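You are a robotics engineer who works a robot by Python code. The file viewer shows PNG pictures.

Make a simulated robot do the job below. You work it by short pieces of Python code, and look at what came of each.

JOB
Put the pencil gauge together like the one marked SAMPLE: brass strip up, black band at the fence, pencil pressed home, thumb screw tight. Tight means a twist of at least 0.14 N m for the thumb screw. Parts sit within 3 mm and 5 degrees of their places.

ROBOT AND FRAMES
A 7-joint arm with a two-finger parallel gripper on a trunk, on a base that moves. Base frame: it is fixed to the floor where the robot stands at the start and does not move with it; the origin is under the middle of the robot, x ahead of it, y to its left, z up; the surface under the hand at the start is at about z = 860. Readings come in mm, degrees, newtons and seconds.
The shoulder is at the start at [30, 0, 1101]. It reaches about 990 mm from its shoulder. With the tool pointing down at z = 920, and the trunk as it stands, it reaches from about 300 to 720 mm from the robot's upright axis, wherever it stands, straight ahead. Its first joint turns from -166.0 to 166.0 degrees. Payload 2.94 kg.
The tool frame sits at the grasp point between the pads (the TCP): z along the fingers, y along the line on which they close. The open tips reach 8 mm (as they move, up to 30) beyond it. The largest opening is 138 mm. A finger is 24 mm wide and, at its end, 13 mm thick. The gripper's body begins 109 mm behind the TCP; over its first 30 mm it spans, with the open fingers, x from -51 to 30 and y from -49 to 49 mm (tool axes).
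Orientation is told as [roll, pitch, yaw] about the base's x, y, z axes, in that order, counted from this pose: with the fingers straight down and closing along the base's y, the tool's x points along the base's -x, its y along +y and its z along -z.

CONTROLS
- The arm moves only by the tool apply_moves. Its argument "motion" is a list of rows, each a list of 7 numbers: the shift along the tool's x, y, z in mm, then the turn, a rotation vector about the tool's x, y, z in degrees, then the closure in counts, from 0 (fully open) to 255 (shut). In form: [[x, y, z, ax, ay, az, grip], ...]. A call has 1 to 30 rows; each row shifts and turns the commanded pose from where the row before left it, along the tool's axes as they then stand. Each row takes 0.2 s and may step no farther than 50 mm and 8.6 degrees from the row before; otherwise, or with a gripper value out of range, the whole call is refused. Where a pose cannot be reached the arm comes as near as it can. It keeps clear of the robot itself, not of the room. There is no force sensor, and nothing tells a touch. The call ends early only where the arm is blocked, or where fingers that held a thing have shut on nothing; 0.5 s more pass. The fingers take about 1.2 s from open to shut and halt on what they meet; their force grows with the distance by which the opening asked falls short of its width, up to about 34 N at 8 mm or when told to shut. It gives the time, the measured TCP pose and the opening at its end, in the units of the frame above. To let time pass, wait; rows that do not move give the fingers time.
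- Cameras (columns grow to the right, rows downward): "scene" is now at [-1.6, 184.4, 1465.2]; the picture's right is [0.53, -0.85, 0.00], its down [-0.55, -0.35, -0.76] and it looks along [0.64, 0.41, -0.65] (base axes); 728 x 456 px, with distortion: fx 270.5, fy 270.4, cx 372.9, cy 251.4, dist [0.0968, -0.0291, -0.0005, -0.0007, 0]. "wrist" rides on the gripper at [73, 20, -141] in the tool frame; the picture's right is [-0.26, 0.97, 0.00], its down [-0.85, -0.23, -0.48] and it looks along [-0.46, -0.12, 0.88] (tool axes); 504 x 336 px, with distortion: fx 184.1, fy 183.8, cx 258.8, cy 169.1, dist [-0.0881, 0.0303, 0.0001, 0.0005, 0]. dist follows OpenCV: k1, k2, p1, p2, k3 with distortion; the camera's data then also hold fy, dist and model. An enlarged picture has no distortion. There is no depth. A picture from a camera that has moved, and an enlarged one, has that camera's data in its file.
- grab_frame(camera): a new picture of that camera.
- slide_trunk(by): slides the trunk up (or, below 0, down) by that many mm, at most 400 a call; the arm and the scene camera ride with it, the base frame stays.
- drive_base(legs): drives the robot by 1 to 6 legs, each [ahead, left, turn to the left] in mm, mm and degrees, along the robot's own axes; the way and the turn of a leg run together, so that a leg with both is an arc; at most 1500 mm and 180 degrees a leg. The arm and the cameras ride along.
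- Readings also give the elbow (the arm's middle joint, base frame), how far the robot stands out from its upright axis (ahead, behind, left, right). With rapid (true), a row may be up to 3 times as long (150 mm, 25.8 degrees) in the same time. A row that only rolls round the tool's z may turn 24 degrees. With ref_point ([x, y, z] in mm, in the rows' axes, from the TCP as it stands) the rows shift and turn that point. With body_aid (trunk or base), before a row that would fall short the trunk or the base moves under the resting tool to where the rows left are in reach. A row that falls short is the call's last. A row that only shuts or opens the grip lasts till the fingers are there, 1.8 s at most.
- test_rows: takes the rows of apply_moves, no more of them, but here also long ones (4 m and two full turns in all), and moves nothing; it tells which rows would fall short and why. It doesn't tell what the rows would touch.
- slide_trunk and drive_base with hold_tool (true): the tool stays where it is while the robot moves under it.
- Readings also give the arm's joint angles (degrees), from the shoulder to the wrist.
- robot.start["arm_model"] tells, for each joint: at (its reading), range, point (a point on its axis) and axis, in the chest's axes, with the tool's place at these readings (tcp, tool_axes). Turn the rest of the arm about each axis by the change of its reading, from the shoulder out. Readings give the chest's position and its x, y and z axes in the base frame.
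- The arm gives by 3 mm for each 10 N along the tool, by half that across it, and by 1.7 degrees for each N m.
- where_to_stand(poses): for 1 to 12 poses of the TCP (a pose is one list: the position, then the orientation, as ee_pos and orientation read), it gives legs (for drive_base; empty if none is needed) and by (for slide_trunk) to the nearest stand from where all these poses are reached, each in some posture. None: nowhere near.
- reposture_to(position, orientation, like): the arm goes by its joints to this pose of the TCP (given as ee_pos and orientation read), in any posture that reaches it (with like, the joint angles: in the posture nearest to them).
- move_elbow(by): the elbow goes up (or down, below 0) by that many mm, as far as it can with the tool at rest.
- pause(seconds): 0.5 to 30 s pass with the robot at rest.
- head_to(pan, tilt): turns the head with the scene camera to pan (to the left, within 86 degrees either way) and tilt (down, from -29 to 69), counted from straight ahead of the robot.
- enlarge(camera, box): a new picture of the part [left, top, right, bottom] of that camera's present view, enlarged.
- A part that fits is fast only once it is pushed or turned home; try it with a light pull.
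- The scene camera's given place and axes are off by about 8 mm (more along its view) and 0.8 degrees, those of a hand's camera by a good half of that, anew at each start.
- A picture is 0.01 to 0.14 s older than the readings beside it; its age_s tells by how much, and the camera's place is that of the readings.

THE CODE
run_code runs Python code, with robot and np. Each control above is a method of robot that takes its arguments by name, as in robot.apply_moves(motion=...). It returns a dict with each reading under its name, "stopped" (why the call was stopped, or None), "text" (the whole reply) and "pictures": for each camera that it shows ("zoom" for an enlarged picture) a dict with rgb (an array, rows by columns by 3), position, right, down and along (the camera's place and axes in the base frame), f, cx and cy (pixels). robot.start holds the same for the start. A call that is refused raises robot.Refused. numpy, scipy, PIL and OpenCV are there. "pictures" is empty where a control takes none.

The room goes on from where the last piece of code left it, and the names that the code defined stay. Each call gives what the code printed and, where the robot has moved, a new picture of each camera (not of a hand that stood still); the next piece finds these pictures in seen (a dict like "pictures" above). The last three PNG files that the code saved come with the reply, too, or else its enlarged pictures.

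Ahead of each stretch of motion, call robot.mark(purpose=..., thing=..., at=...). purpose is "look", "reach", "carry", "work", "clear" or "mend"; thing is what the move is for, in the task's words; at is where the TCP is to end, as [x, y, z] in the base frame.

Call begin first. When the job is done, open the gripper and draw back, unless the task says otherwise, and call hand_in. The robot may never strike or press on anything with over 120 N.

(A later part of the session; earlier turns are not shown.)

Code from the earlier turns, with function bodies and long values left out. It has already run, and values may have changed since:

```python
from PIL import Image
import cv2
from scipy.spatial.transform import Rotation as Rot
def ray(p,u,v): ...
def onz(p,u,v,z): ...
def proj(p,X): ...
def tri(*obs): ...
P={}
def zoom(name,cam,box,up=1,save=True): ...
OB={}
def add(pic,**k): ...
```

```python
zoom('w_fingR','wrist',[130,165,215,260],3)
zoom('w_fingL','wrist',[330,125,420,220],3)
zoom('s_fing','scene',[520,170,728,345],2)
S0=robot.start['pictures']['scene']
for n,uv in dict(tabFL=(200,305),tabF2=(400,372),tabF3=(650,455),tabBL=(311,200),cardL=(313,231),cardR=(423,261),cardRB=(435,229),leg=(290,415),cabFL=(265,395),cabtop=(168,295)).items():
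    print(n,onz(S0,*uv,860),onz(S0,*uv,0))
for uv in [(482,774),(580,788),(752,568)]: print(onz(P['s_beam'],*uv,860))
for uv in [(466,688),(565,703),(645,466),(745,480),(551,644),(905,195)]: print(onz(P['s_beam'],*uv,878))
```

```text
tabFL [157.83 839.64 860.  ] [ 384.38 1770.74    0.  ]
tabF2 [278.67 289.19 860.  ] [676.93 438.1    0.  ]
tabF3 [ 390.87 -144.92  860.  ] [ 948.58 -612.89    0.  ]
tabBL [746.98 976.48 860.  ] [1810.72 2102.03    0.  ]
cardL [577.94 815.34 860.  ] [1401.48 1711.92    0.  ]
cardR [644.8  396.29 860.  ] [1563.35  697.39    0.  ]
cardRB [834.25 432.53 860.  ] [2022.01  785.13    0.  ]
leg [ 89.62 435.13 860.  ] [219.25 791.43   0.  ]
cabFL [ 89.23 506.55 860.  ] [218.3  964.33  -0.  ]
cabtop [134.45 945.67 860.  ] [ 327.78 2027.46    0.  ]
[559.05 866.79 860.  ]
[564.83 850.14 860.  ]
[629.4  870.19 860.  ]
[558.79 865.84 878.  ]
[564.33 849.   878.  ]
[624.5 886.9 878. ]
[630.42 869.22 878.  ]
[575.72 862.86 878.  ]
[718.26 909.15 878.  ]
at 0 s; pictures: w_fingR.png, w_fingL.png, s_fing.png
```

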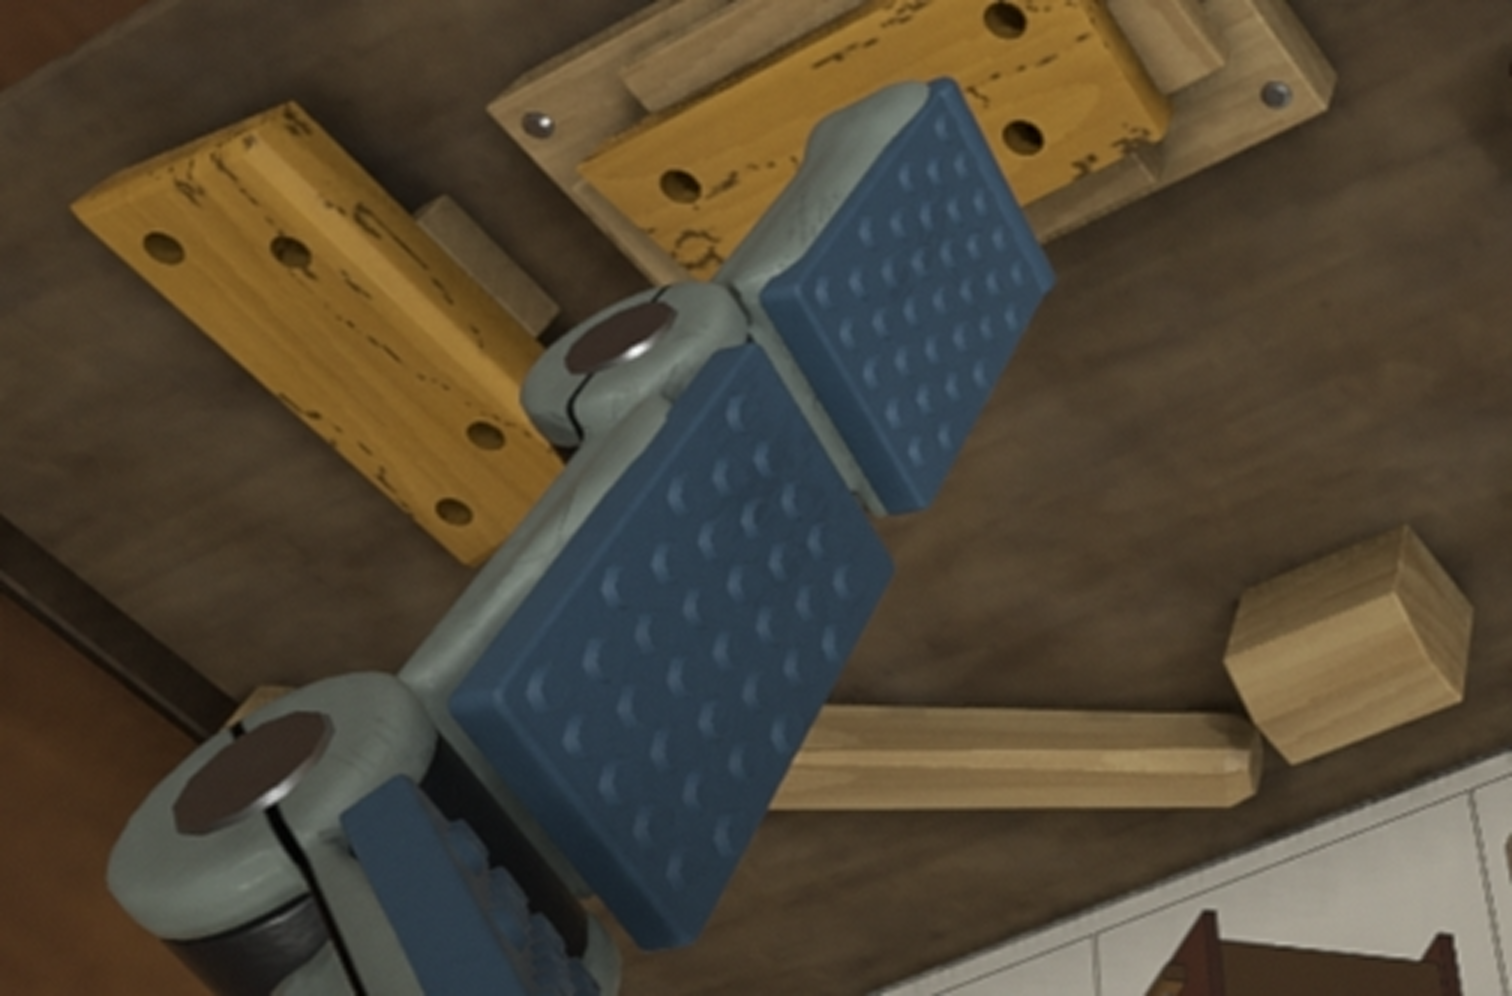

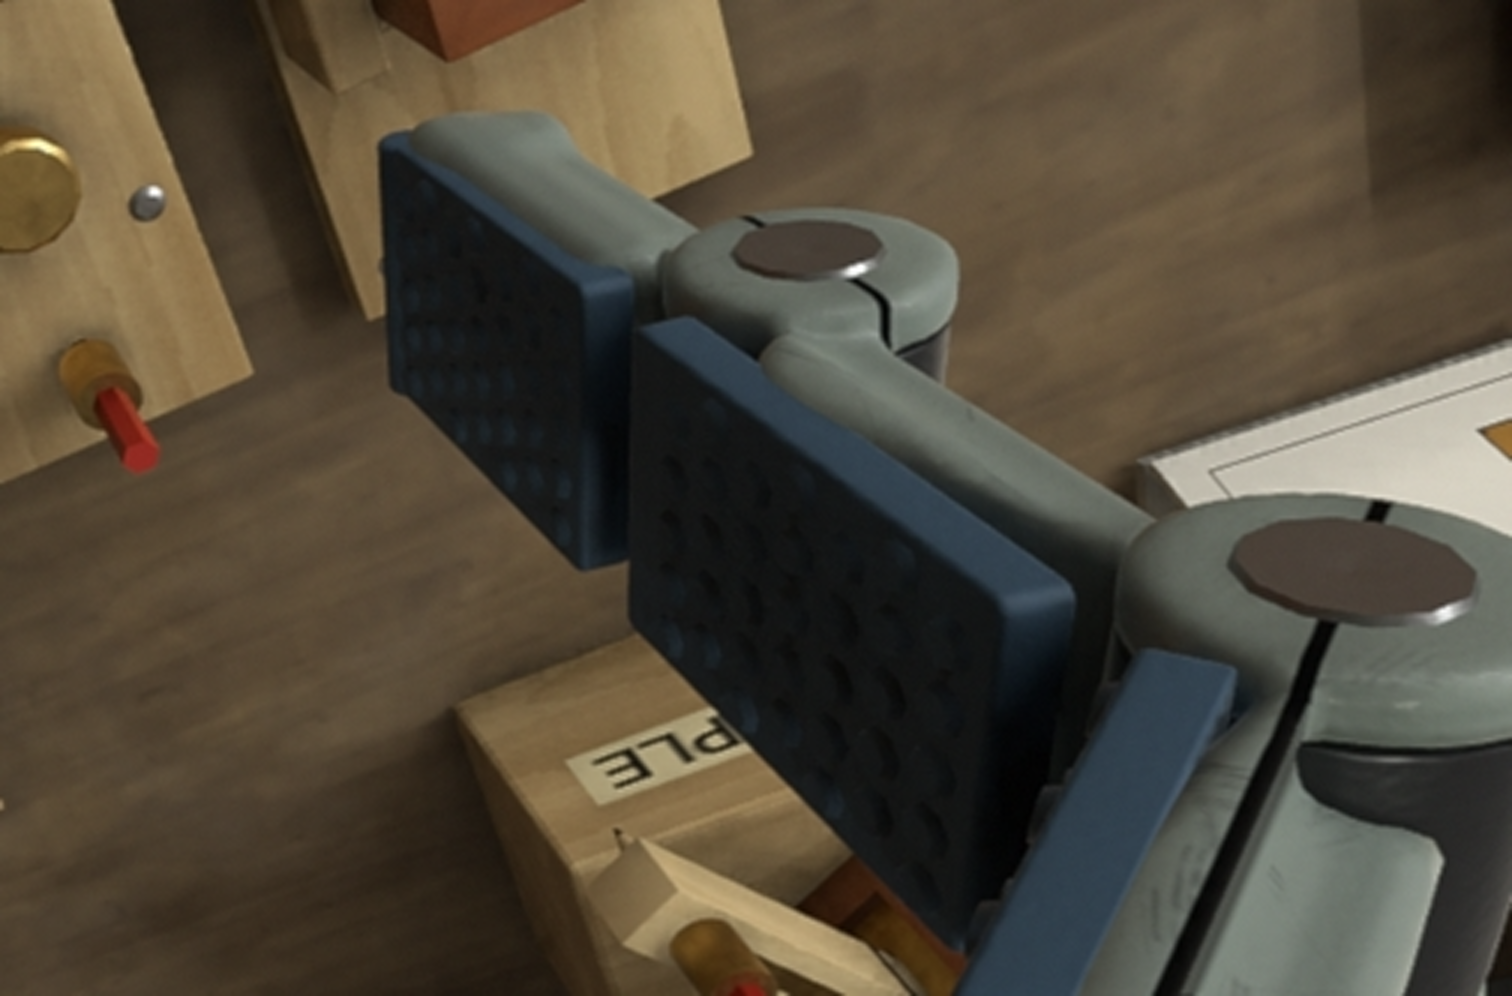

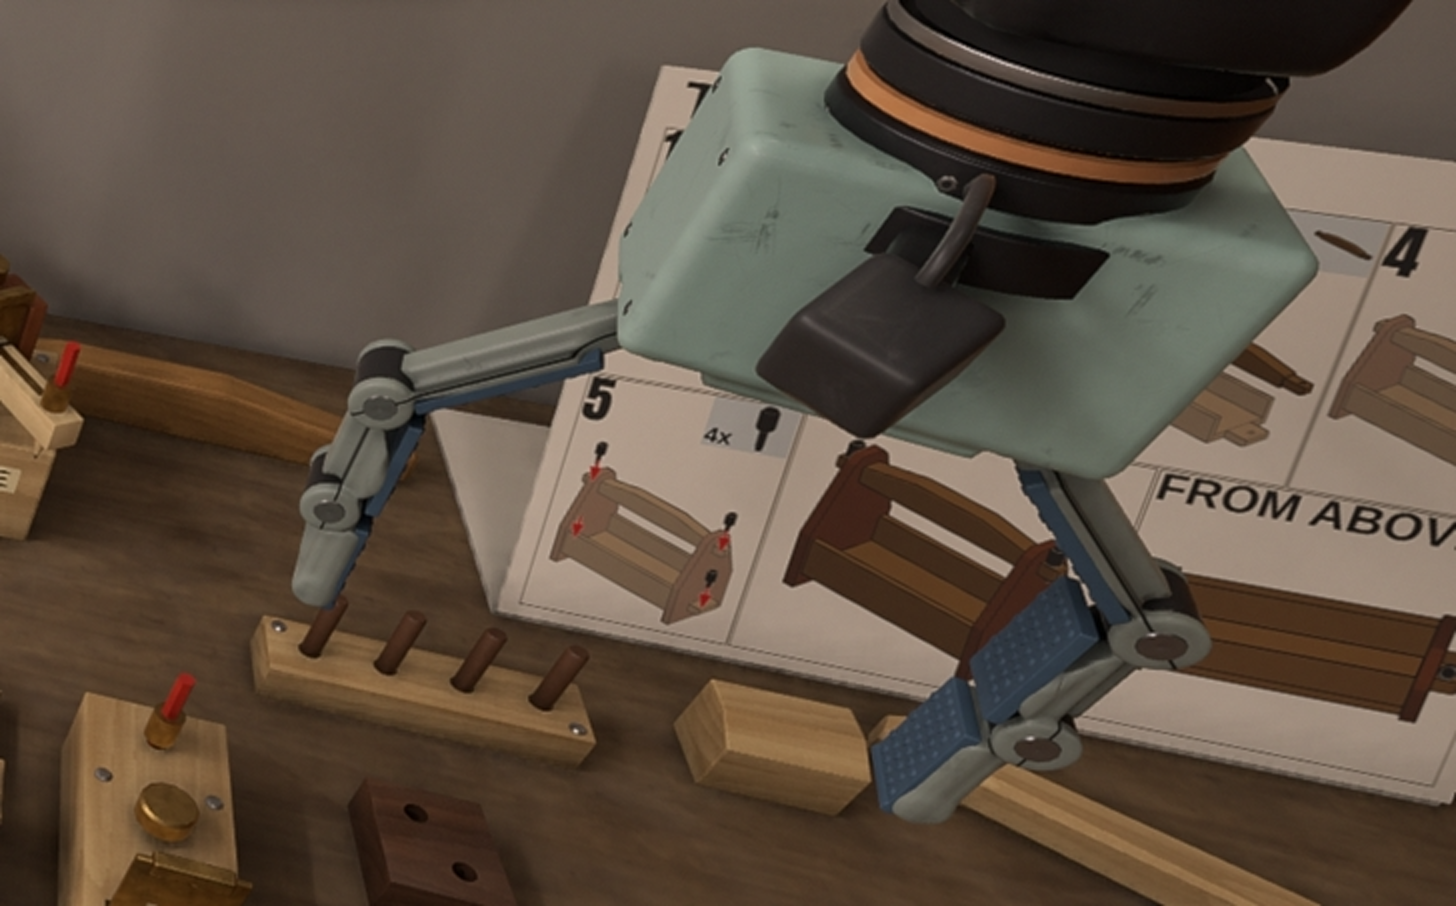

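```python
r=robot.grab_frame(camera='wrist'); print(r.keys(), r['text'])
zoom('s_right','scene',[520,280,728,440],2)
zoom('w_right','wrist',[140,115,310,230],3)
```

```text
dict_keys(['stopped', 'text', 'taken', 'pictures']) taken
at 0 s; pictures: s_right.png, w_right.png
```

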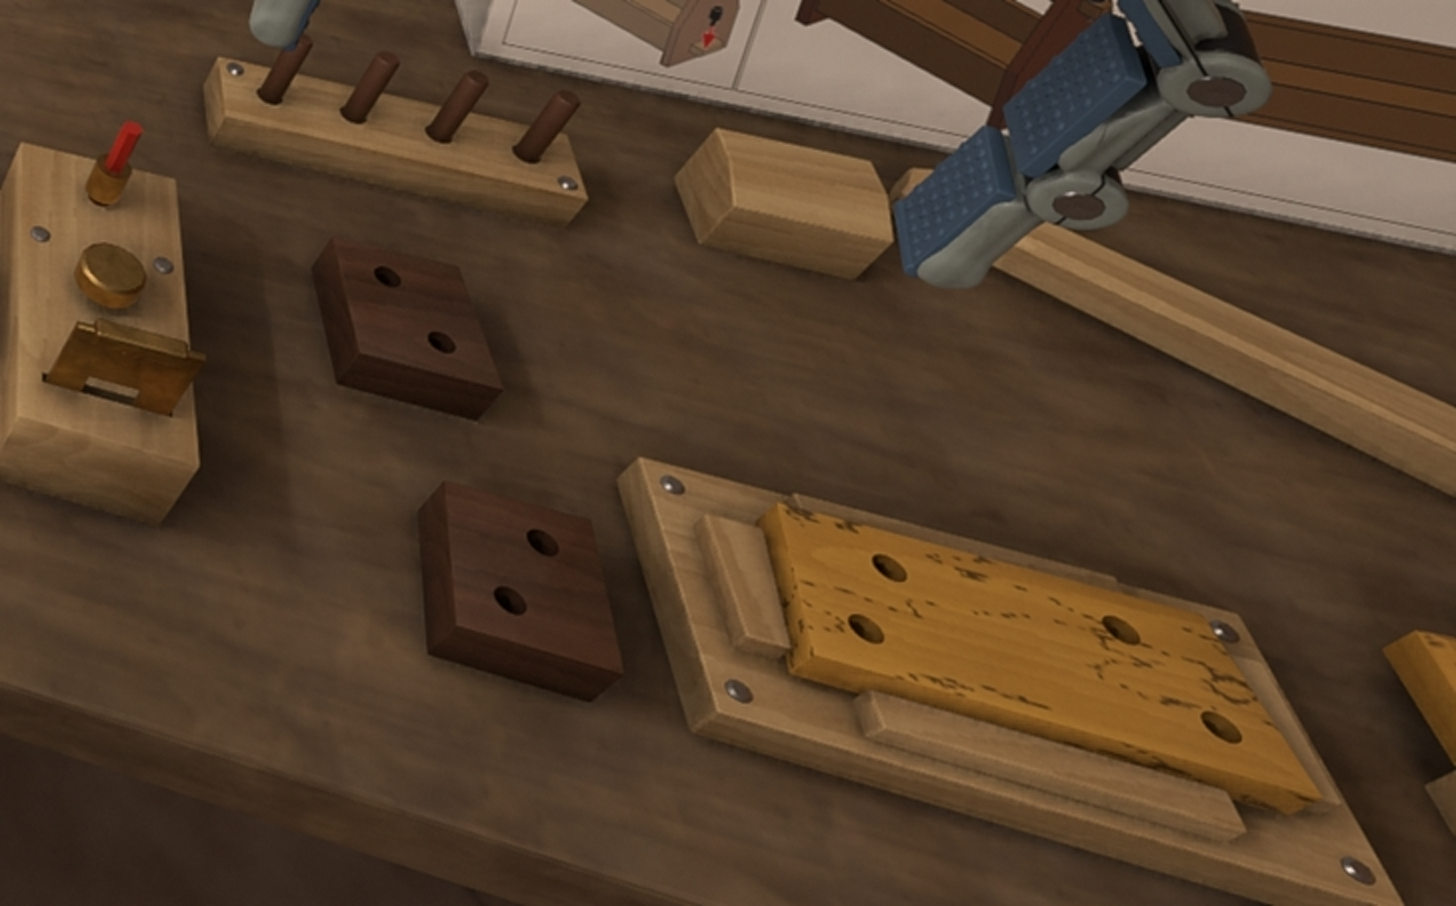

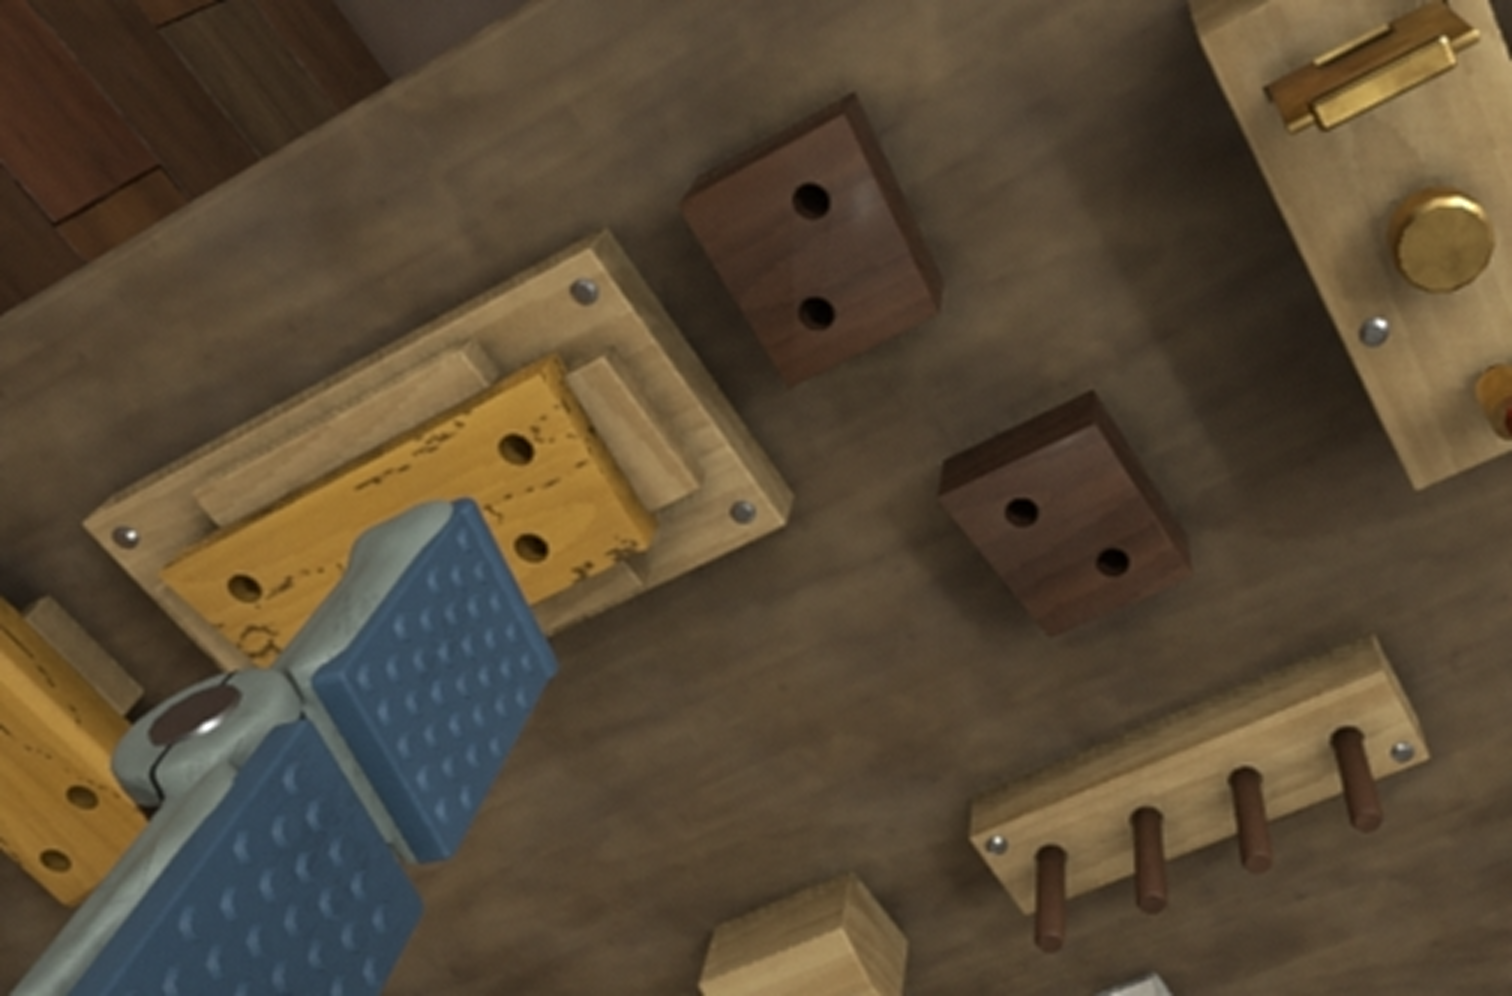

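```python
zoom('s_left','scene',[315,240,445,355],2)
zoom('w_left','wrist',[400,0,504,180],3)
```

```text
at 0 s; pictures: s_left.png, w_left.png
```

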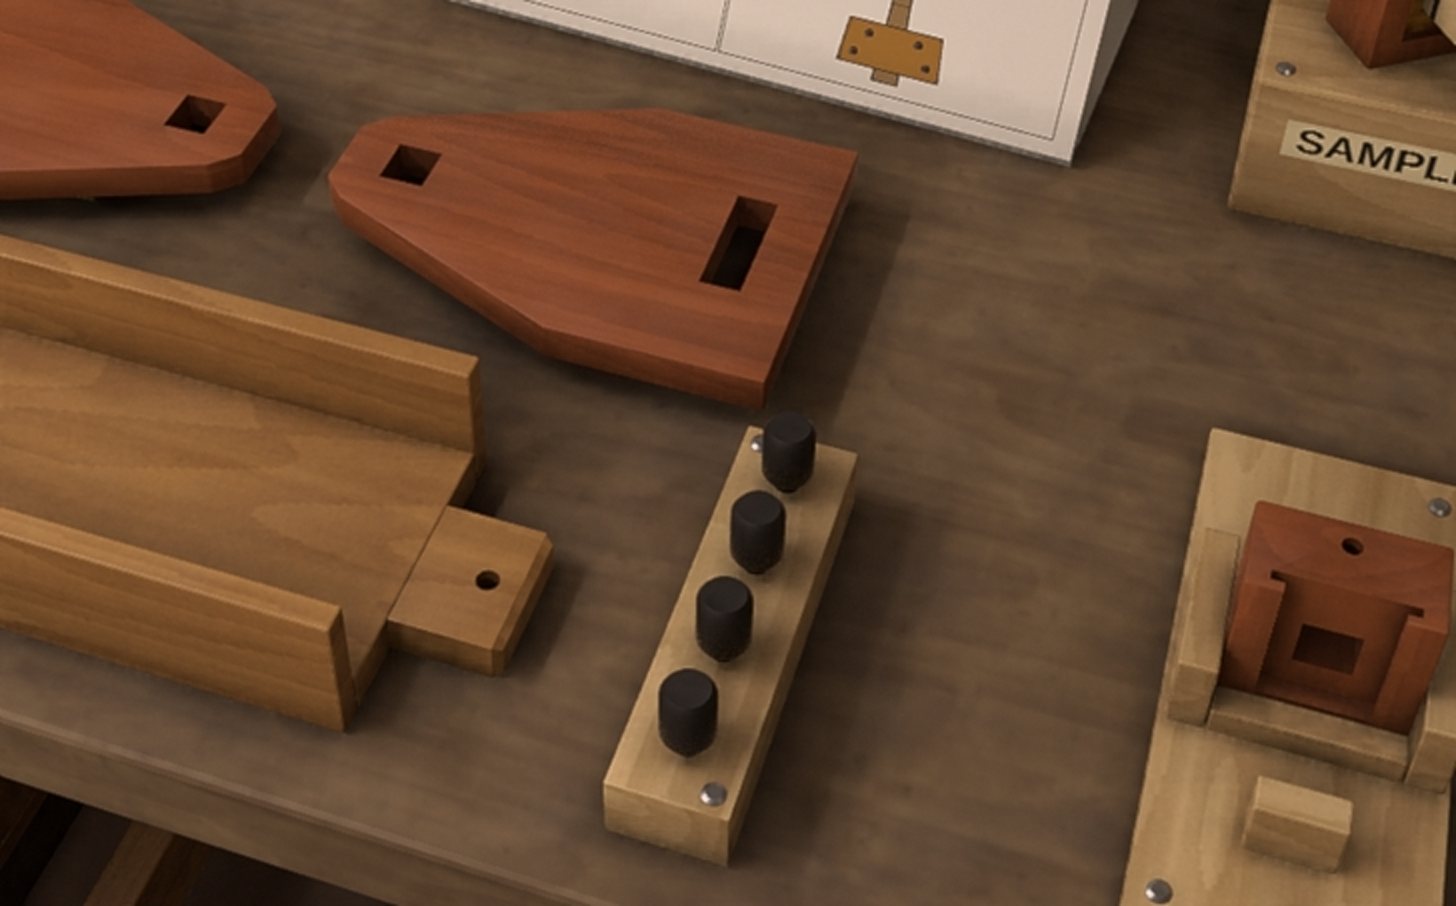

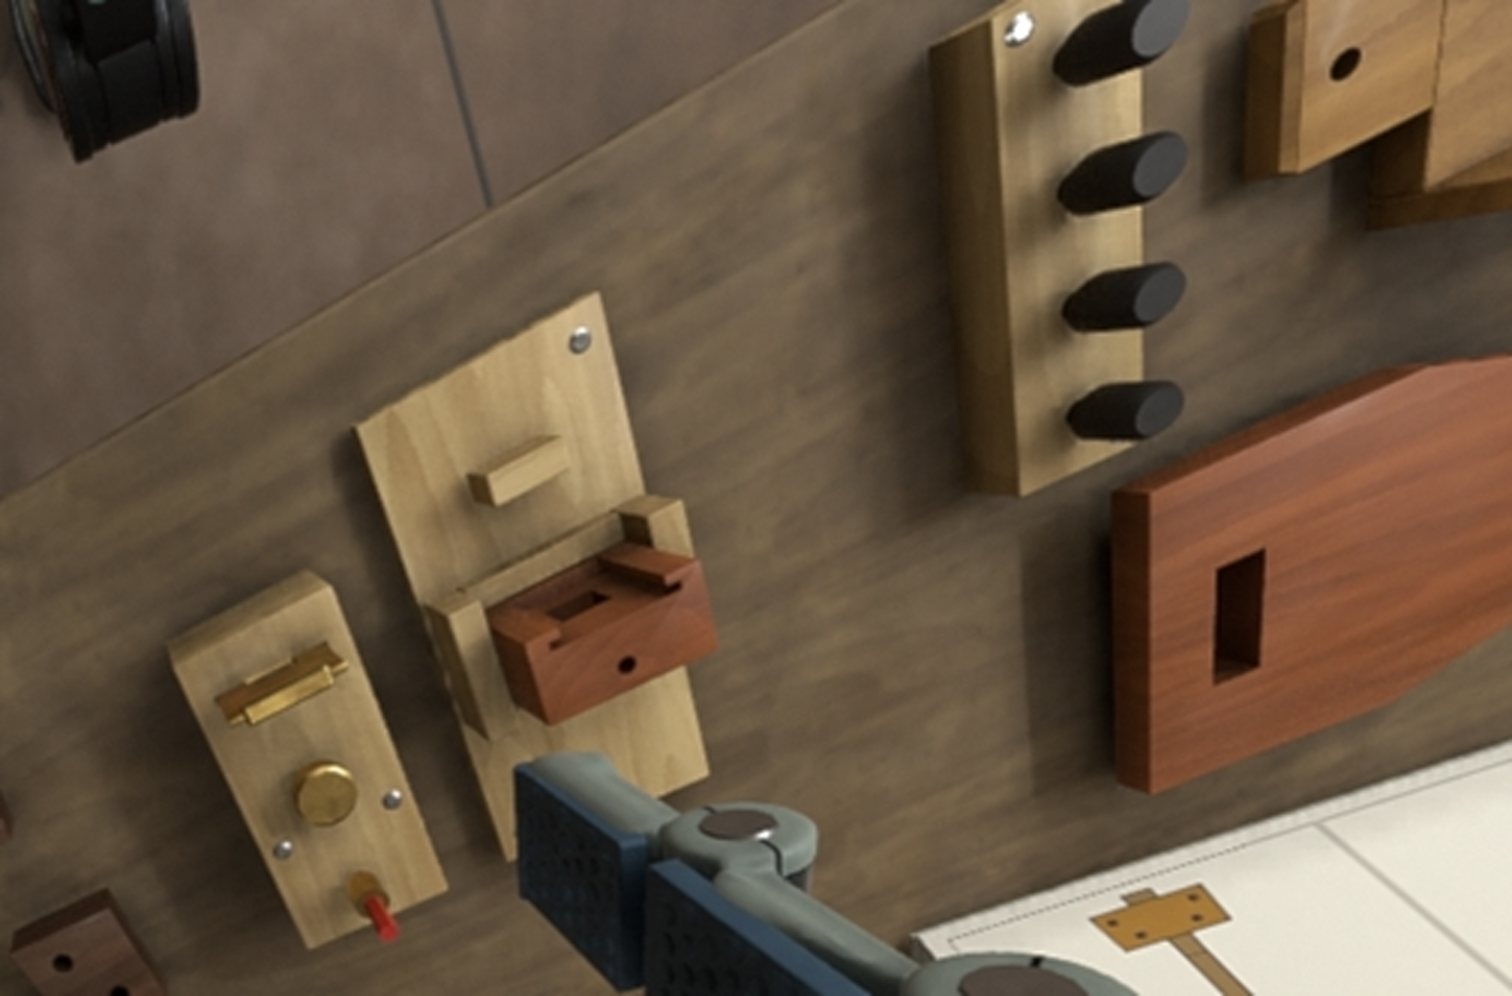

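```python
from scipy.optimize import least_squares
R0=np.diag([-1.,1,-1])
def Rof(o): return Rot.from_euler('xyz',o,degrees=True).as_matrix()@R0
def Rz(a): a=np.radians(a);c,s=np.cos(a),np.sin(a);return np.array([[c,-s,0],[s,c,0],[0,0,1]])
def rv(v): return cv2.Rodrigues(np.radians(np.array(v,float)))[0]
ST=[{k:v for k,v in robot.start.items() if k not in('pictures','text')}]
ST[0]['wcam']={k:v for k,v in robot.start['pictures']['wrist'].items() if k!='rgb'}
for p in P.values(): p['st']=0
_zoom=zoom
def zoom(name,cam,box,up=None,save=True):
    p=_zoom(name,cam,box,up or (2 if cam=='scene' else 3),save);p['st']=len(ST)-1;return p
add('s_right',d1=(235,69),d2=(568,183),b1=(387,276),b2=(441,342),b3=(543,542),b4=(510,600),y1=(672,485),y2=(739,691),y3=(1356,870),y4=(889,568),y5=(866,628),y6=(1221,727))
add('w_right',d1=(1402,752),d2=(997,845),b1=(1113,562),b2=(1022,512),b3=(816,313),b4=(812,201),y1=(742,512),y2=(584,291),y3=(125,537),y4=(531,548),y5=(516,449),y6=(245,588))
add('w_fingR',y1=(1276,95),y3=(538,125),y4=(1022,137),y5=(1005,20),y6=(680,186),capDR=(621,339),capMR=(254,772),tipNR=(950,78),tipFR=(1057,278),basNR=(793,290),basFR=(925,510),mbNR=(492,700))
add('w_fingL',capDL=(808,249),capML=(1353,569),tipNL=(381,143),tipFL=(389,388),basNL=(583,287),basFL=(584,572),mbNL=(1002,605),hscL=(147,203),jBL=(752,155))
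add('s_fing',capML=(379,407),capDL=(328,511),capMR=(1161,647),capDR=(1037,750),tipFR=(870,747),tipNR=(880,808))
add('s_fence',jBL=(510,72))
add('s_left',k1=(713,794),t1=(487,580),e1=(699,281),e2=(740,290),e3=(777,205),e4=(737,196),c1=(868,33),c2=(853,50),c3=(918,45),c4=(925,69))
add('w_left',k1=(1019,29),t1=(1346,63),e1=(1266,547),e2=(1217,569),e3=(1213,686),e4=(1260,667),c1=(1199,917),c2=(1193,898),c3=(1141,935),c4=(1112,922))
add('s_jig',jscF=(414,523),rFL=(635,325),rFR=(858,390),rBL=(646,256),rBR=(864,316),jFR=(1055,805),jFL=(320,585),jFRb=(1035,851))
add('w_jig',jscF=(918,197),rFL=(871,465),rFR=(661,576),rBL=(892,556),rBR=(682,664),jFR=(290,440),jFL=(972,59),jFRb=(271,437))

PAR={}; PRI={}
def par(n,v,sig=None):
    if n not in PAR: PAR[n]=np.atleast_1d(np.array(v,float))
    if sig is not None: PRI[n]=(np.atleast_1d(np.array(v,float)),np.array(sig,float))
par('wrist',[0]*6,[3,3,4,.5,.5,.5]); par('scene',[0]*6,[6,6,9,.8,.8,.8])
par('fs',[0,0],[.1,.1])  # percent
par('fence',[455,230,930,14]); par('fd',[30,33,23,6,9,22,9,-22,-41]) # halfw, depth, holex, gF,gB, ghalf, mhalf, mtop,mbot
par('hold',[450,112,900,15])
MOD={}
def F(q,l): return q['fence'][:3]+Rz(q['fence'][3])@np.array(l)
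for s,sn in((1,'L'),(-1,'R')):
    MOD['fB'+sn]=lambda q,T,s=s:F(q,[q['fd'][1],s*q['fd'][0],0])
    MOD['fF'+sn]=lambda q,T,s=s:F(q,[0,s*q['fd'][0],0])
    MOD['gF'+sn]=lambda q,T,s=s:F(q,[q['fd'][3],s*q['fd'][5],0])
    MOD['gB'+sn]=lambda q,T,s=s:F(q,[q['fd'][4],s*q['fd'][5],0])
    MOD['mT'+sn]=lambda q,T,s=s:F(q,[q['fd'][4],s*q['fd'][6],q['fd'][7]])
    MOD['mB'+sn]=lambda q,T,s=s:F(q,[q['fd'][4],s*q['fd'][6],q['fd'][8]])
    for n in('capD','capM','mbN'):
        par(n,[12,75,-40]); MOD[n+sn]=lambda q,T,s=s,n=n:T[0]+T[1]@(q[n]*[1,s,1])
    for n in('tip','bas'):
        MOD[n+'N'+sn]=lambda q,T,s=s,n=n:T[0]+T[1]@(q[n]*[1,s,1])
        MOD[n+'F'+sn]=lambda q,T,s=s,n=n:T[0]+T[1]@(q[n]*[-1,s,1])
par('tip',[11,69,8],[2,1,1.5]);par('bas',[11,69,-20],[2,1,20])
MOD['hole']=lambda q,T:F(q,[q['fd'][2],0,0])
LEV=[['d1','d2'],['b1','b2','b3','b4'],['y1','y2','y3'],['y4','y5','y6'],['hscL','hscR'],['hBL','hBR','slFL','slFR'],['jBL','jFL','jFR'],['rFL','rFR','rBL','rBR'],['e1','e2','e3','e4']]
SIG={n:4 for n in['fBL','fBR','fFL','fFR','tipNR','tipFR','tipNL','tipFL','basNR','basFR','basNL','basFL','mbNL','mbNR','tabc','knob']}
def campose(q,p):
    R=np.stack([p['right'],p['down'],p['along']],1);o=np.array(p['position'],float)
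    c=q[p['cam']];o=o+R@c[:3];R=R@rv(c[3:])
    k=f"n{p['cam']}{p['st']}"
    if k in q: o=o+q[k][:3];R=rv(q[k][3:])@R
    return o,R
def toolpose(q,st): return np.array(ST[st]['ee_pos']),Rof(ST[st]['orientation'])
def cor(p,q=None):
    if isinstance(p,str): p=P[p]
    q=q or PAR;o,R=campose(q,p);d=dict(p);d.update(position=o,right=R[:,0],down=R[:,1],along=R[:,2],f=p['f']*(1+q['fs'][int(p['cam']=='scene')]/100));return d
def BA(verbose=True):
    obs=[]
    for n,o in OB.items():
        if n not in MOD:
            if len({(P[k]['cam'],P[k]['st']) for k in o})<2: continue
            if n not in PAR: par(n,tri(*[(cor(k),*uv) for k,uv in o.items()])[0])
        for k,uv in o.items(): obs.append((n,k,np.array(uv,float)))
    names=list(PAR);sz=np.cumsum([0]+[len(PAR[n]) for n in names])
    def un(x): return {n:x[sz[i]:sz[i+1]] for i,n in enumerate(names)}
    def res(x):
        q=un(x);C={};TT={};r=[]
        for n,k,uv in obs:
            p=P[k];kk=(p['cam'],p['st'])
            if kk not in C: C[kk]=campose(q,p)
            if p['st'] not in TT: TT[p['st']]=toolpose(q,p['st'])
            o,R=C[kk];X=MOD[n](q,TT[p['st']]) if n in MOD else q[n]
            c=(X-o)@R;f=p['f']*(1+q['fs'][int(p['cam']=='scene')]/100)
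            r.append((c[:2]/c[2]*f+[p['cx'],p['cy']]-uv)/SIG.get(n,1.5))
        for n,(m,s) in PRI.items(): r.append((q[n]-m)/s)
        for L in LEV:
            z=np.array([q[n][2] for n in L if n in q]);r.append((z-z.mean())/.2)
        return np.concatenate(r)
    s=least_squares(res,np.concatenate([PAR[n] for n in names]),loss='soft_l1',f_scale=2,x_scale='jac',max_nfev=40)
    PAR.update(un(s.x));global SD;SD=un(np.sqrt(np.diag(np.linalg.pinv(s.jac.T@s.jac))))
    r=res(s.x)[:2*len(obs)].reshape(-1,2)
    print('rms',np.sqrt((r**2).mean()),[(n,k,e.round(1)) for (n,k,_),e in zip(obs,r) if np.abs(e).max()>2.5])
BA()
for n in PAR: print(n,PAR[n],SD[n])
```

```text
code10:83: RuntimeWarning: invalid value encountered in sqrt
  PAR.update(un(s.x));global SD;SD=un(np.sqrt(np.diag(np.linalg.pinv(s.jac.T@s.jac))))
rms 1.4443612824585892 [('mBR', 'w_fence', array([-2.5, -0.7])), ('pentop', 's_hold', array([-0.6, -2.6])), ('hBR', 's_hold', array([-0.2, -3.9])), ('d1', 's_right', array([-11.2,   1.6])), ('d2', 's_right', array([-4.5,  2.7])), ('d2', 'w_right', array([-1. ,  2.8])), ('b3', 's_right', array([-1.6,  3.2])), ('b4', 's_right', array([-2.1,  3.7])), ('y4', 's_right', array([0.5, 3.8])), ('y5', 's_right', array([-0.1,  5.6])), ('y6', 's_right', array([1.9, 4.2])), ('capDR', 's_fing', array([-0.9, -4. ])), ('tipNR', 's_fing', array([ 0.8, -4. ])), ('tipFR', 's_fing', array([ 1.2, -3. ])), ('capDL', 's_fing', array([3.7, 1. ])), ('t1', 's_left', array([0.4, 2.7]))]
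wrist [-4.41 -2.56  1.29  0.02  0.08 -0.66] [0.52 0.84 1.84 0.16 0.16 0.05]
scene [-1.93 -8.14  0.89  0.32  0.01  0.5 ] [3.52 2.06 4.21 0.16 0.16 0.09]
fs [1.38 0.08] [0.37 0.1 ]
fence [458.58 230.49 913.24  13.18] [1.59 2.11 4.35 0.16]
fd [ 30.87  34.71  25.19   3.81   7.56  23.35   9.55 -22.17 -40.79] [0.4  0.61 0.46 0.34 0.36 0.28 0.13 0.37 0.58]
hold [450. 112. 900.  15.] [nan  0. nan  0.]
capD [ 10.32  84.35 -24.42] [0.74 0.96 1.94]
capM [ 10.11  86.03 -64.98] [0.73 0.92 1.77]
mbN [  8.54  73.42 -60.93] [1.36 1.38 2.19]
tip [11.56 67.9   7.12] [0.24 0.64 1.47]
bas [ 11.52  69.35 -24.91] [0.21 0.62 1.52]
hscL [527.97 154.51 882.46] [2.39 1.37 4.9 ]
hscR [539.61 105.33 882.41] [2.53 0.93 4.9 ]
pentop [563.92 136.5  928.71] [2.72 1.18 4.41]
knob [513.67 125.19 896.7 ] [2.48 1.12 5.01]
hBL [576.47 174.34 881.81] [2.9  1.63 4.84]
hBR [591.87 109.55 881.8 ] [3.09 1.04 4.84]
slFL [454.81 136.39 881.86] [1.67 1.11 4.83]
slFR [466.02  88.62 881.85] [1.78 0.7  4.83]
tabc [459.02 112.52 927.54] [1.74 0.9  4.44]
d1 [740.3   95.3  819.71] [ 9.95  1.53 11.35]
d2 [747.74 -62.39 819.71] [10.47  3.43 11.35]
b1 [615.42  14.62 848.13] [3.85 1.08 5.84]
b2 [590.15  -8.96 848.13] [3.55 1.22 5.84]
b3 [509.48 -50.34 848.16] [2.64 1.59 5.84]
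b4 [476.39 -40.36 848.17] [2.3  1.47 5.84]
y1 [569.95 -96.2  843.85] [3.24 2.   5.84]
y2 [ 486.98 -115.94  843.89] [2.41 2.25 5.84]
y3 [ 529.11 -293.04  843.87] [2.86 4.31 5.84]
y4 [ 558.21 -159.23  858.88] [3.36 3.1  6.29]
y5 [ 524.76 -149.45  858.89] [2.92 2.98 6.29]
y6 [ 549.63 -253.46  858.9 ] [3.28 4.32 6.28]
jBL [567.34 304.74 846.35] [2.87 3.11 5.21]
k1 [325.38 379.34 863.83] [1.42 3.84 4.99]
t1 [360.88 492.89 853.45] [1.45 5.24 5.17]
e1 [515.42 500.52 865.68] [2.35 5.42 5.08]
e2 [519.63 484.32 865.69] [2.39 5.22 5.08]
e3 [570.04 496.07 865.66] [2.92 5.39 5.08]
e4 [566.18 512.67 865.65] [2.87 5.6  5.08]
c1 [684.55 515.31 870.23] [4.41 5.85 5.32]
c2 [680.49 520.21 860.98] [4.39 5.92 5.46]
c3 [689.41 492.83 869.23] [4.48 5.58 5.36]
c4 [685.37 486.69 860.77] [4.47 5.52 5.48]
jscF [378.08 249.59 847.83] [1.32 2.33 5.16]
rFL [406.21 233.21 870.74] [1.34 2.14 4.86]
rFR [412.58 205.32 870.85] [1.37 1.83 4.86]
rBL [417.67 235.64 870.56] [1.4  2.18 4.86]
rBR [424.15 207.82 870.6 ] [1.44 1.86 4.86]
jFR [385.76 165.26 846.36] [1.34 1.38 5.19]
jFL [364.03 257.06 846.44] [1.3  2.41 5.19]
jFRb [385.53 165.29 834.61] [1.39 1.4  5.36]
at 0 s; pictures: none, as the robot has not moved
```

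```python
PAR.pop('hold',None)
PAR.pop('fs');PRI.pop('fs')
par('iwrist',[0,0,0,0,0],[2,1.5,1.5,1,.2]);par('iscene',[0,0,0,0,0],[2,1.5,1.5,1,.2]) # f%, cx%, cy%, k1%, aspect%
def intr(i,xy):
    xy=np.array(xy);r2=(xy**2).sum(-1,keepdims=True)
    return xy*(1+i[0]/100+i[3]/100*r2)*[1,1+i[4]/100]+i[1:3]/100
def cproj(k,X,q=None):
    q=q or PAR;p=P[k];o,R=campose(q,p);c=(np.array(X,float)-o)@R
    return intr(q['i'+p['cam']],c[...,:2]/c[...,2:])*p['f']+[p['cx'],p['cy']]
def cray(k,u,v,q=None):
    q=q or PAR;p=P[k];o,R=campose(q,p);t=np.array([u-p['cx'],v-p['cy']])/p['f'];x=t.copy()
    for _ in range(12): x=x-(intr(q['i'+p['cam']],x)-t)
    d=R@np.r_[x,1];return o,d/np.linalg.norm(d)
def cplane(k,u,v,X0,n):
    o,d=cray(k,u,v);return o+d*((np.array(X0)-o)@n)/(d@n)
def conz(k,u,v,z): return cplane(k,u,v,[0,0,z],np.array([0,0,1.]))
def ctri(*obs):
    A=np.zeros((3,3));b=np.zeros(3);rs=[]
    for k,u,v in obs:
        o,d=cray(k,u,v);M=np.eye(3)-np.outer(d,d);A+=M;b+=M@o;rs.append((o,M))
    X=np.linalg.solve(A,b)
    return X,[round(float(np.linalg.norm(M@(X-o))),2) for o,M in rs]
EXTRA=[]
def BA(thr=2.5):
    obs=[]
    for n,o in OB.items():
        if n not in MOD:
            if len({(P[k]['cam'],P[k]['st']) for k in o})<2: continue
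            if n not in PAR: par(n,ctri(*[(k,*uv) for k,uv in o.items()])[0])
        for k,uv in o.items(): obs.append((n,k,np.array(uv,float)))
    names=list(PAR);sz=np.cumsum([0]+[len(PAR[n]) for n in names])
    def un(x): return {n:x[sz[i]:sz[i+1]] for i,n in enumerate(names)}
    TT={s:toolpose(PAR,s) for s in range(len(ST))}
    G={}
    for j,(n,k,uv) in enumerate(obs): G.setdefault((P[k]['cam'],P[k]['st']),[]).append(j)
    ff=np.array([[P[k]['f']] for n,k,uv in obs]);cc=np.array([[P[k]['cx'],P[k]['cy']]-uv for n,k,uv in obs]);sg=np.array([[SIG.get(n,1.5)] for n,k,uv in obs])
    def res(x):
        q=un(x)
        X=np.array([MOD[n](q,TT[P[k]['st']]) if n in MOD else q[n] for n,k,uv in obs]);xy=np.zeros((len(obs),2))
        for (cam,st),J in G.items():
            o,R=campose(q,P[obs[J[0]][1]]);c=(X[J]-o)@R;xy[J]=intr(q['i'+cam],c[:,:2]/c[:,2:])
        e=((xy*ff+cc)/sg).ravel();res.e=e
        r=[e/(1+(e/3)**2)**.25]
        for n,(m,s) in PRI.items(): r.append((q[n]-m)/s)
        for L in LEV:
            z=np.array([q[n][2] for n in L if n in q]);r.append((z-z.mean())/.2)
        for f in EXTRA: r.append(np.atleast_1d(f(q)))
        return np.concatenate(r)
    s=least_squares(res,np.concatenate([PAR[n] for n in names]),x_scale='jac',max_nfev=60,ftol=1e-5)
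    PAR.update(un(s.x));global SD;SD=un(np.sqrt(np.abs(np.diag(np.linalg.pinv(s.jac.T@s.jac)))))
    res(s.x);r=res.e.reshape(-1,2)
    print('cost',s.cost,'rms',np.sqrt((r**2).mean()),[(n,k,e.round(1).tolist()) for (n,k,_),e in zip(obs,r) if np.abs(e).max()>thr])
BA()
for n in PAR: print(n,PAR[n],SD[n])
```

```text
cost 26.477805539477185 rms 0.40912802745264254 []
wrist [-3.79 -2.92  0.91  0.07 -0.33 -0.58] [0.55 0.94 1.77 0.23 0.19 0.06]
scene [ 2.48 -3.87 10.83  0.6   0.52  0.06] [3.36 2.87 4.78 0.27 0.37 0.12]
fence [452.22 221.65 933.09  13.13] [1.26 2.   3.93 0.16]
fd [ 29.35  32.59  23.52   3.15   6.65  22.2    9.07 -20.87 -38.5 ] [0.4  0.57 0.42 0.29 0.3  0.29 0.13 0.38 0.62]
capD [ 12.68  82.83 -27.93] [0.54 0.84 1.61]
capM [ 12.85  83.89 -68.05] [0.66 0.89 1.59]
mbN [ 12.06  70.9  -64.92] [0.93 1.03 1.76]
tip [11.78 68.8   7.55] [0.23 0.61 1.4 ]
bas [ 11.69  70.28 -24.6 ] [0.2  0.61 1.43]
hscL [516.71 148.82 905.96] [1.96 1.24 4.29]
hscR [527.76 102.23 905.97] [2.09 0.83 4.29]
pentop [551.29 131.93 949.02] [2.25 1.06 3.72]
knob [503.33 121.2  919.07] [2.08 1.   4.41]
hBL [563.07 167.51 904.94] [2.47 1.51 4.28]
hBR [577.66 105.98 904.97] [2.65 0.93 4.28]
slFL [447.4  131.94 904.91] [1.32 0.99 4.28]
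slFR [457.98  86.61 904.98] [1.42 0.65 4.27]
tabc [451.89 109.5  947.01] [1.42 0.81 3.9 ]
d1 [686.7   90.24 881.87] [4.88 1.11 5.31]
d2 [692.42 -47.15 881.87] [4.98 2.12 5.31]
b1 [592.41  17.44 883.84] [3.02 1.14 4.63]
b2 [568.88  -4.37 883.84] [2.74 1.3  4.63]
b3 [493.95 -42.53 883.84] [1.94 1.6  4.63]
b4 [463.28 -33.18 883.83] [1.66 1.47 4.63]
y1 [551.41 -86.45 877.74] [2.59 2.2  4.72]
y2 [ 473.72 -104.57  877.75] [1.83 2.33 4.72]
y3 [ 512.84 -271.36  877.74] [2.23 4.5  4.72]
y4 [ 537.92 -142.85  896.44] [2.39 2.83 4.46]
y5 [ 507.22 -133.61  896.45] [2.06 2.67 4.46]
y6 [ 529.82 -230.66  896.44] [2.32 3.94 4.46]
jBL [555.1  291.16 870.72] [2.46 3.11 4.87]
k1 [324.8  362.65 886.9 ] [1.5  3.78 4.83]
t1 [358.45 469.31 878.26] [1.51 5.44 5.19]
e1 [505.27 476.48 889.25] [2.04 5.81 4.95]
e2 [509.28 461.14 889.24] [2.09 5.58 4.95]
e3 [557.21 472.17 889.22] [2.65 5.86 4.95]
e4 [553.52 487.88 889.22] [2.6  6.1  4.96]
c1 [665.62 489.75 894.17] [4.34 6.5  5.07]
c2 [661.61 494.18 885.62] [4.31 6.59 5.22]
c3 [670.32 468.54 893.18] [4.4  6.15 5.06]
c4 [666.39 462.6  885.33] [4.37 6.07 5.19]
jscF [374.83 239.46 871.79] [1.2  2.2  4.87]
rFL [401.69 224.05 893.21] [1.12 2.01 4.5 ]
rFR [407.69 197.56 893.32] [1.14 1.69 4.5 ]
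rBL [412.59 226.33 893.02] [1.15 2.05 4.5 ]
rBR [418.74 199.9  893.09] [1.18 1.73 4.5 ]
jFR [381.94 159.44 870.68] [1.19 1.25 4.85]
jFL [361.41 246.54 870.69] [1.23 2.27 4.87]
jFRb [381.63 159.37 859.94] [1.23 1.26 4.98]
iwrist [ 0.42 -0.09 -0.07 -0.32  0.02] [0.73 0.32 0.55 0.21 0.19]
iscene [ 0.63 -0.44 -0.01 -0.02 -0.01] [0.93 0.72 0.59 0.35 0.19]
at 0 s; pictures: none, as the robot has not moved
```

```python
par('iwrist',[0]*5,[.3,.2,.2,.2,.05]);par('iscene',[0]*5,[.3,.2,.2,.2,.05])
BA()
for n in ['wrist','scene','iwrist','iscene','fence','fd','tip','tabc','slFL','slFR','knob','pentop','rFL','rBR','jFRb']: print(n,PAR[n],SD[n])
# plate
print('plate TL',ctri(('s_hold',648,594),('w_hold',813,199)), 'TR',ctri(('s_hold',977,679),('w_hold',499,356)))
print('tab',ctri(('s_hold',694,586),('w_hold',776,236)),ctri(('s_hold',932,647),('w_hold',553,351)))
# beam
for uv in [(482,774),(580,788),(752,568)]: print(conz('s_beam',*uv,860))
for uv in [(466,688),(565,703),(645,466),(745,480),(551,644),(905,195)]: print(conz('s_beam',*uv,877))
print('card',conz('s_beam',808,815,862),conz('s_beam',820,832,860),'table corner',conz('s_beam',745,113,860),conz('s_beam',0,832,860))
zoom('s_card','scene',[280,135,460,270])
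zoom('s_floor','scene',[140,290,420,456])
```

```text
cost 27.75917764091947 rms 0.41410975821623075 []
wrist [-3.85 -2.96  1.06  0.01 -0.24 -0.58] [0.47 0.8  1.68 0.17 0.14 0.04]
scene [ 2.99 -2.8  12.3   0.69  0.58 -0.01] [3.16 1.86 3.77 0.17 0.16 0.08]
iwrist [ 0.07  0.06 -0.02 -0.2   0.  ] [0.24 0.15 0.18 0.13 0.05]
iscene [ 0.09 -0.02  0.03 -0.01 -0.  ] [0.26 0.18 0.17 0.14 0.05]
fence [452.3  222.45 932.54  13.17] [1.09 1.7  3.17 0.16]
fd [ 29.47  32.74  23.62   3.16   6.67  22.28   9.11 -20.92 -38.59] [0.33 0.51 0.38 0.29 0.29 0.23 0.11 0.31 0.47]
tip [11.8  68.93  7.45] [0.22 0.57 1.38]
tabc [451.94 109.78 946.67] [1.27 0.76 3.31]
slFL [447.4  132.33 904.49] [1.11 0.9  3.46]
slFR [458.04  86.82 904.56] [1.18 0.6  3.46]
knob [503.56 121.57 918.69] [1.84 0.93 3.73]
pentop [551.75 132.36 948.75] [1.91 0.96 3.13]
rFL [401.57 224.8  892.53] [0.97 1.72 3.54]
rBR [418.67 200.57 892.43] [1.01 1.5  3.54]
jFRb [381.43 159.84 859.3 ] [1.04 1.13 3.89]
plate TL (array([448.63, 130.77, 944.18]), [0.1, 0.1]) TR (array([458.53,  88.53, 944.56]), [0.03, 0.03])
tab (array([451.7 , 125.5 , 946.05]), [0.16, 0.16]) (array([458.99,  95.22, 946.48]), [0.12, 0.12])
[586.53 869.26 860.  ]
[592.27 852.58 860.  ]
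[658.24 873.26 860.  ]
[587.07 869.55 877.  ]
[592.57 852.64 877.  ]
[654.34 891.34 877.  ]
[660.25 873.56 877.  ]
[604.3  866.69 877.  ]
[750.65 914.68 877.  ]
card [604.73 813.11 862.  ] [604.09 810.29 860.  ] table corner [779.92 983.18 860.  ] [531.65 924.9  860.  ]
at 0 s; pictures: s_card.png, s_floor.png
```

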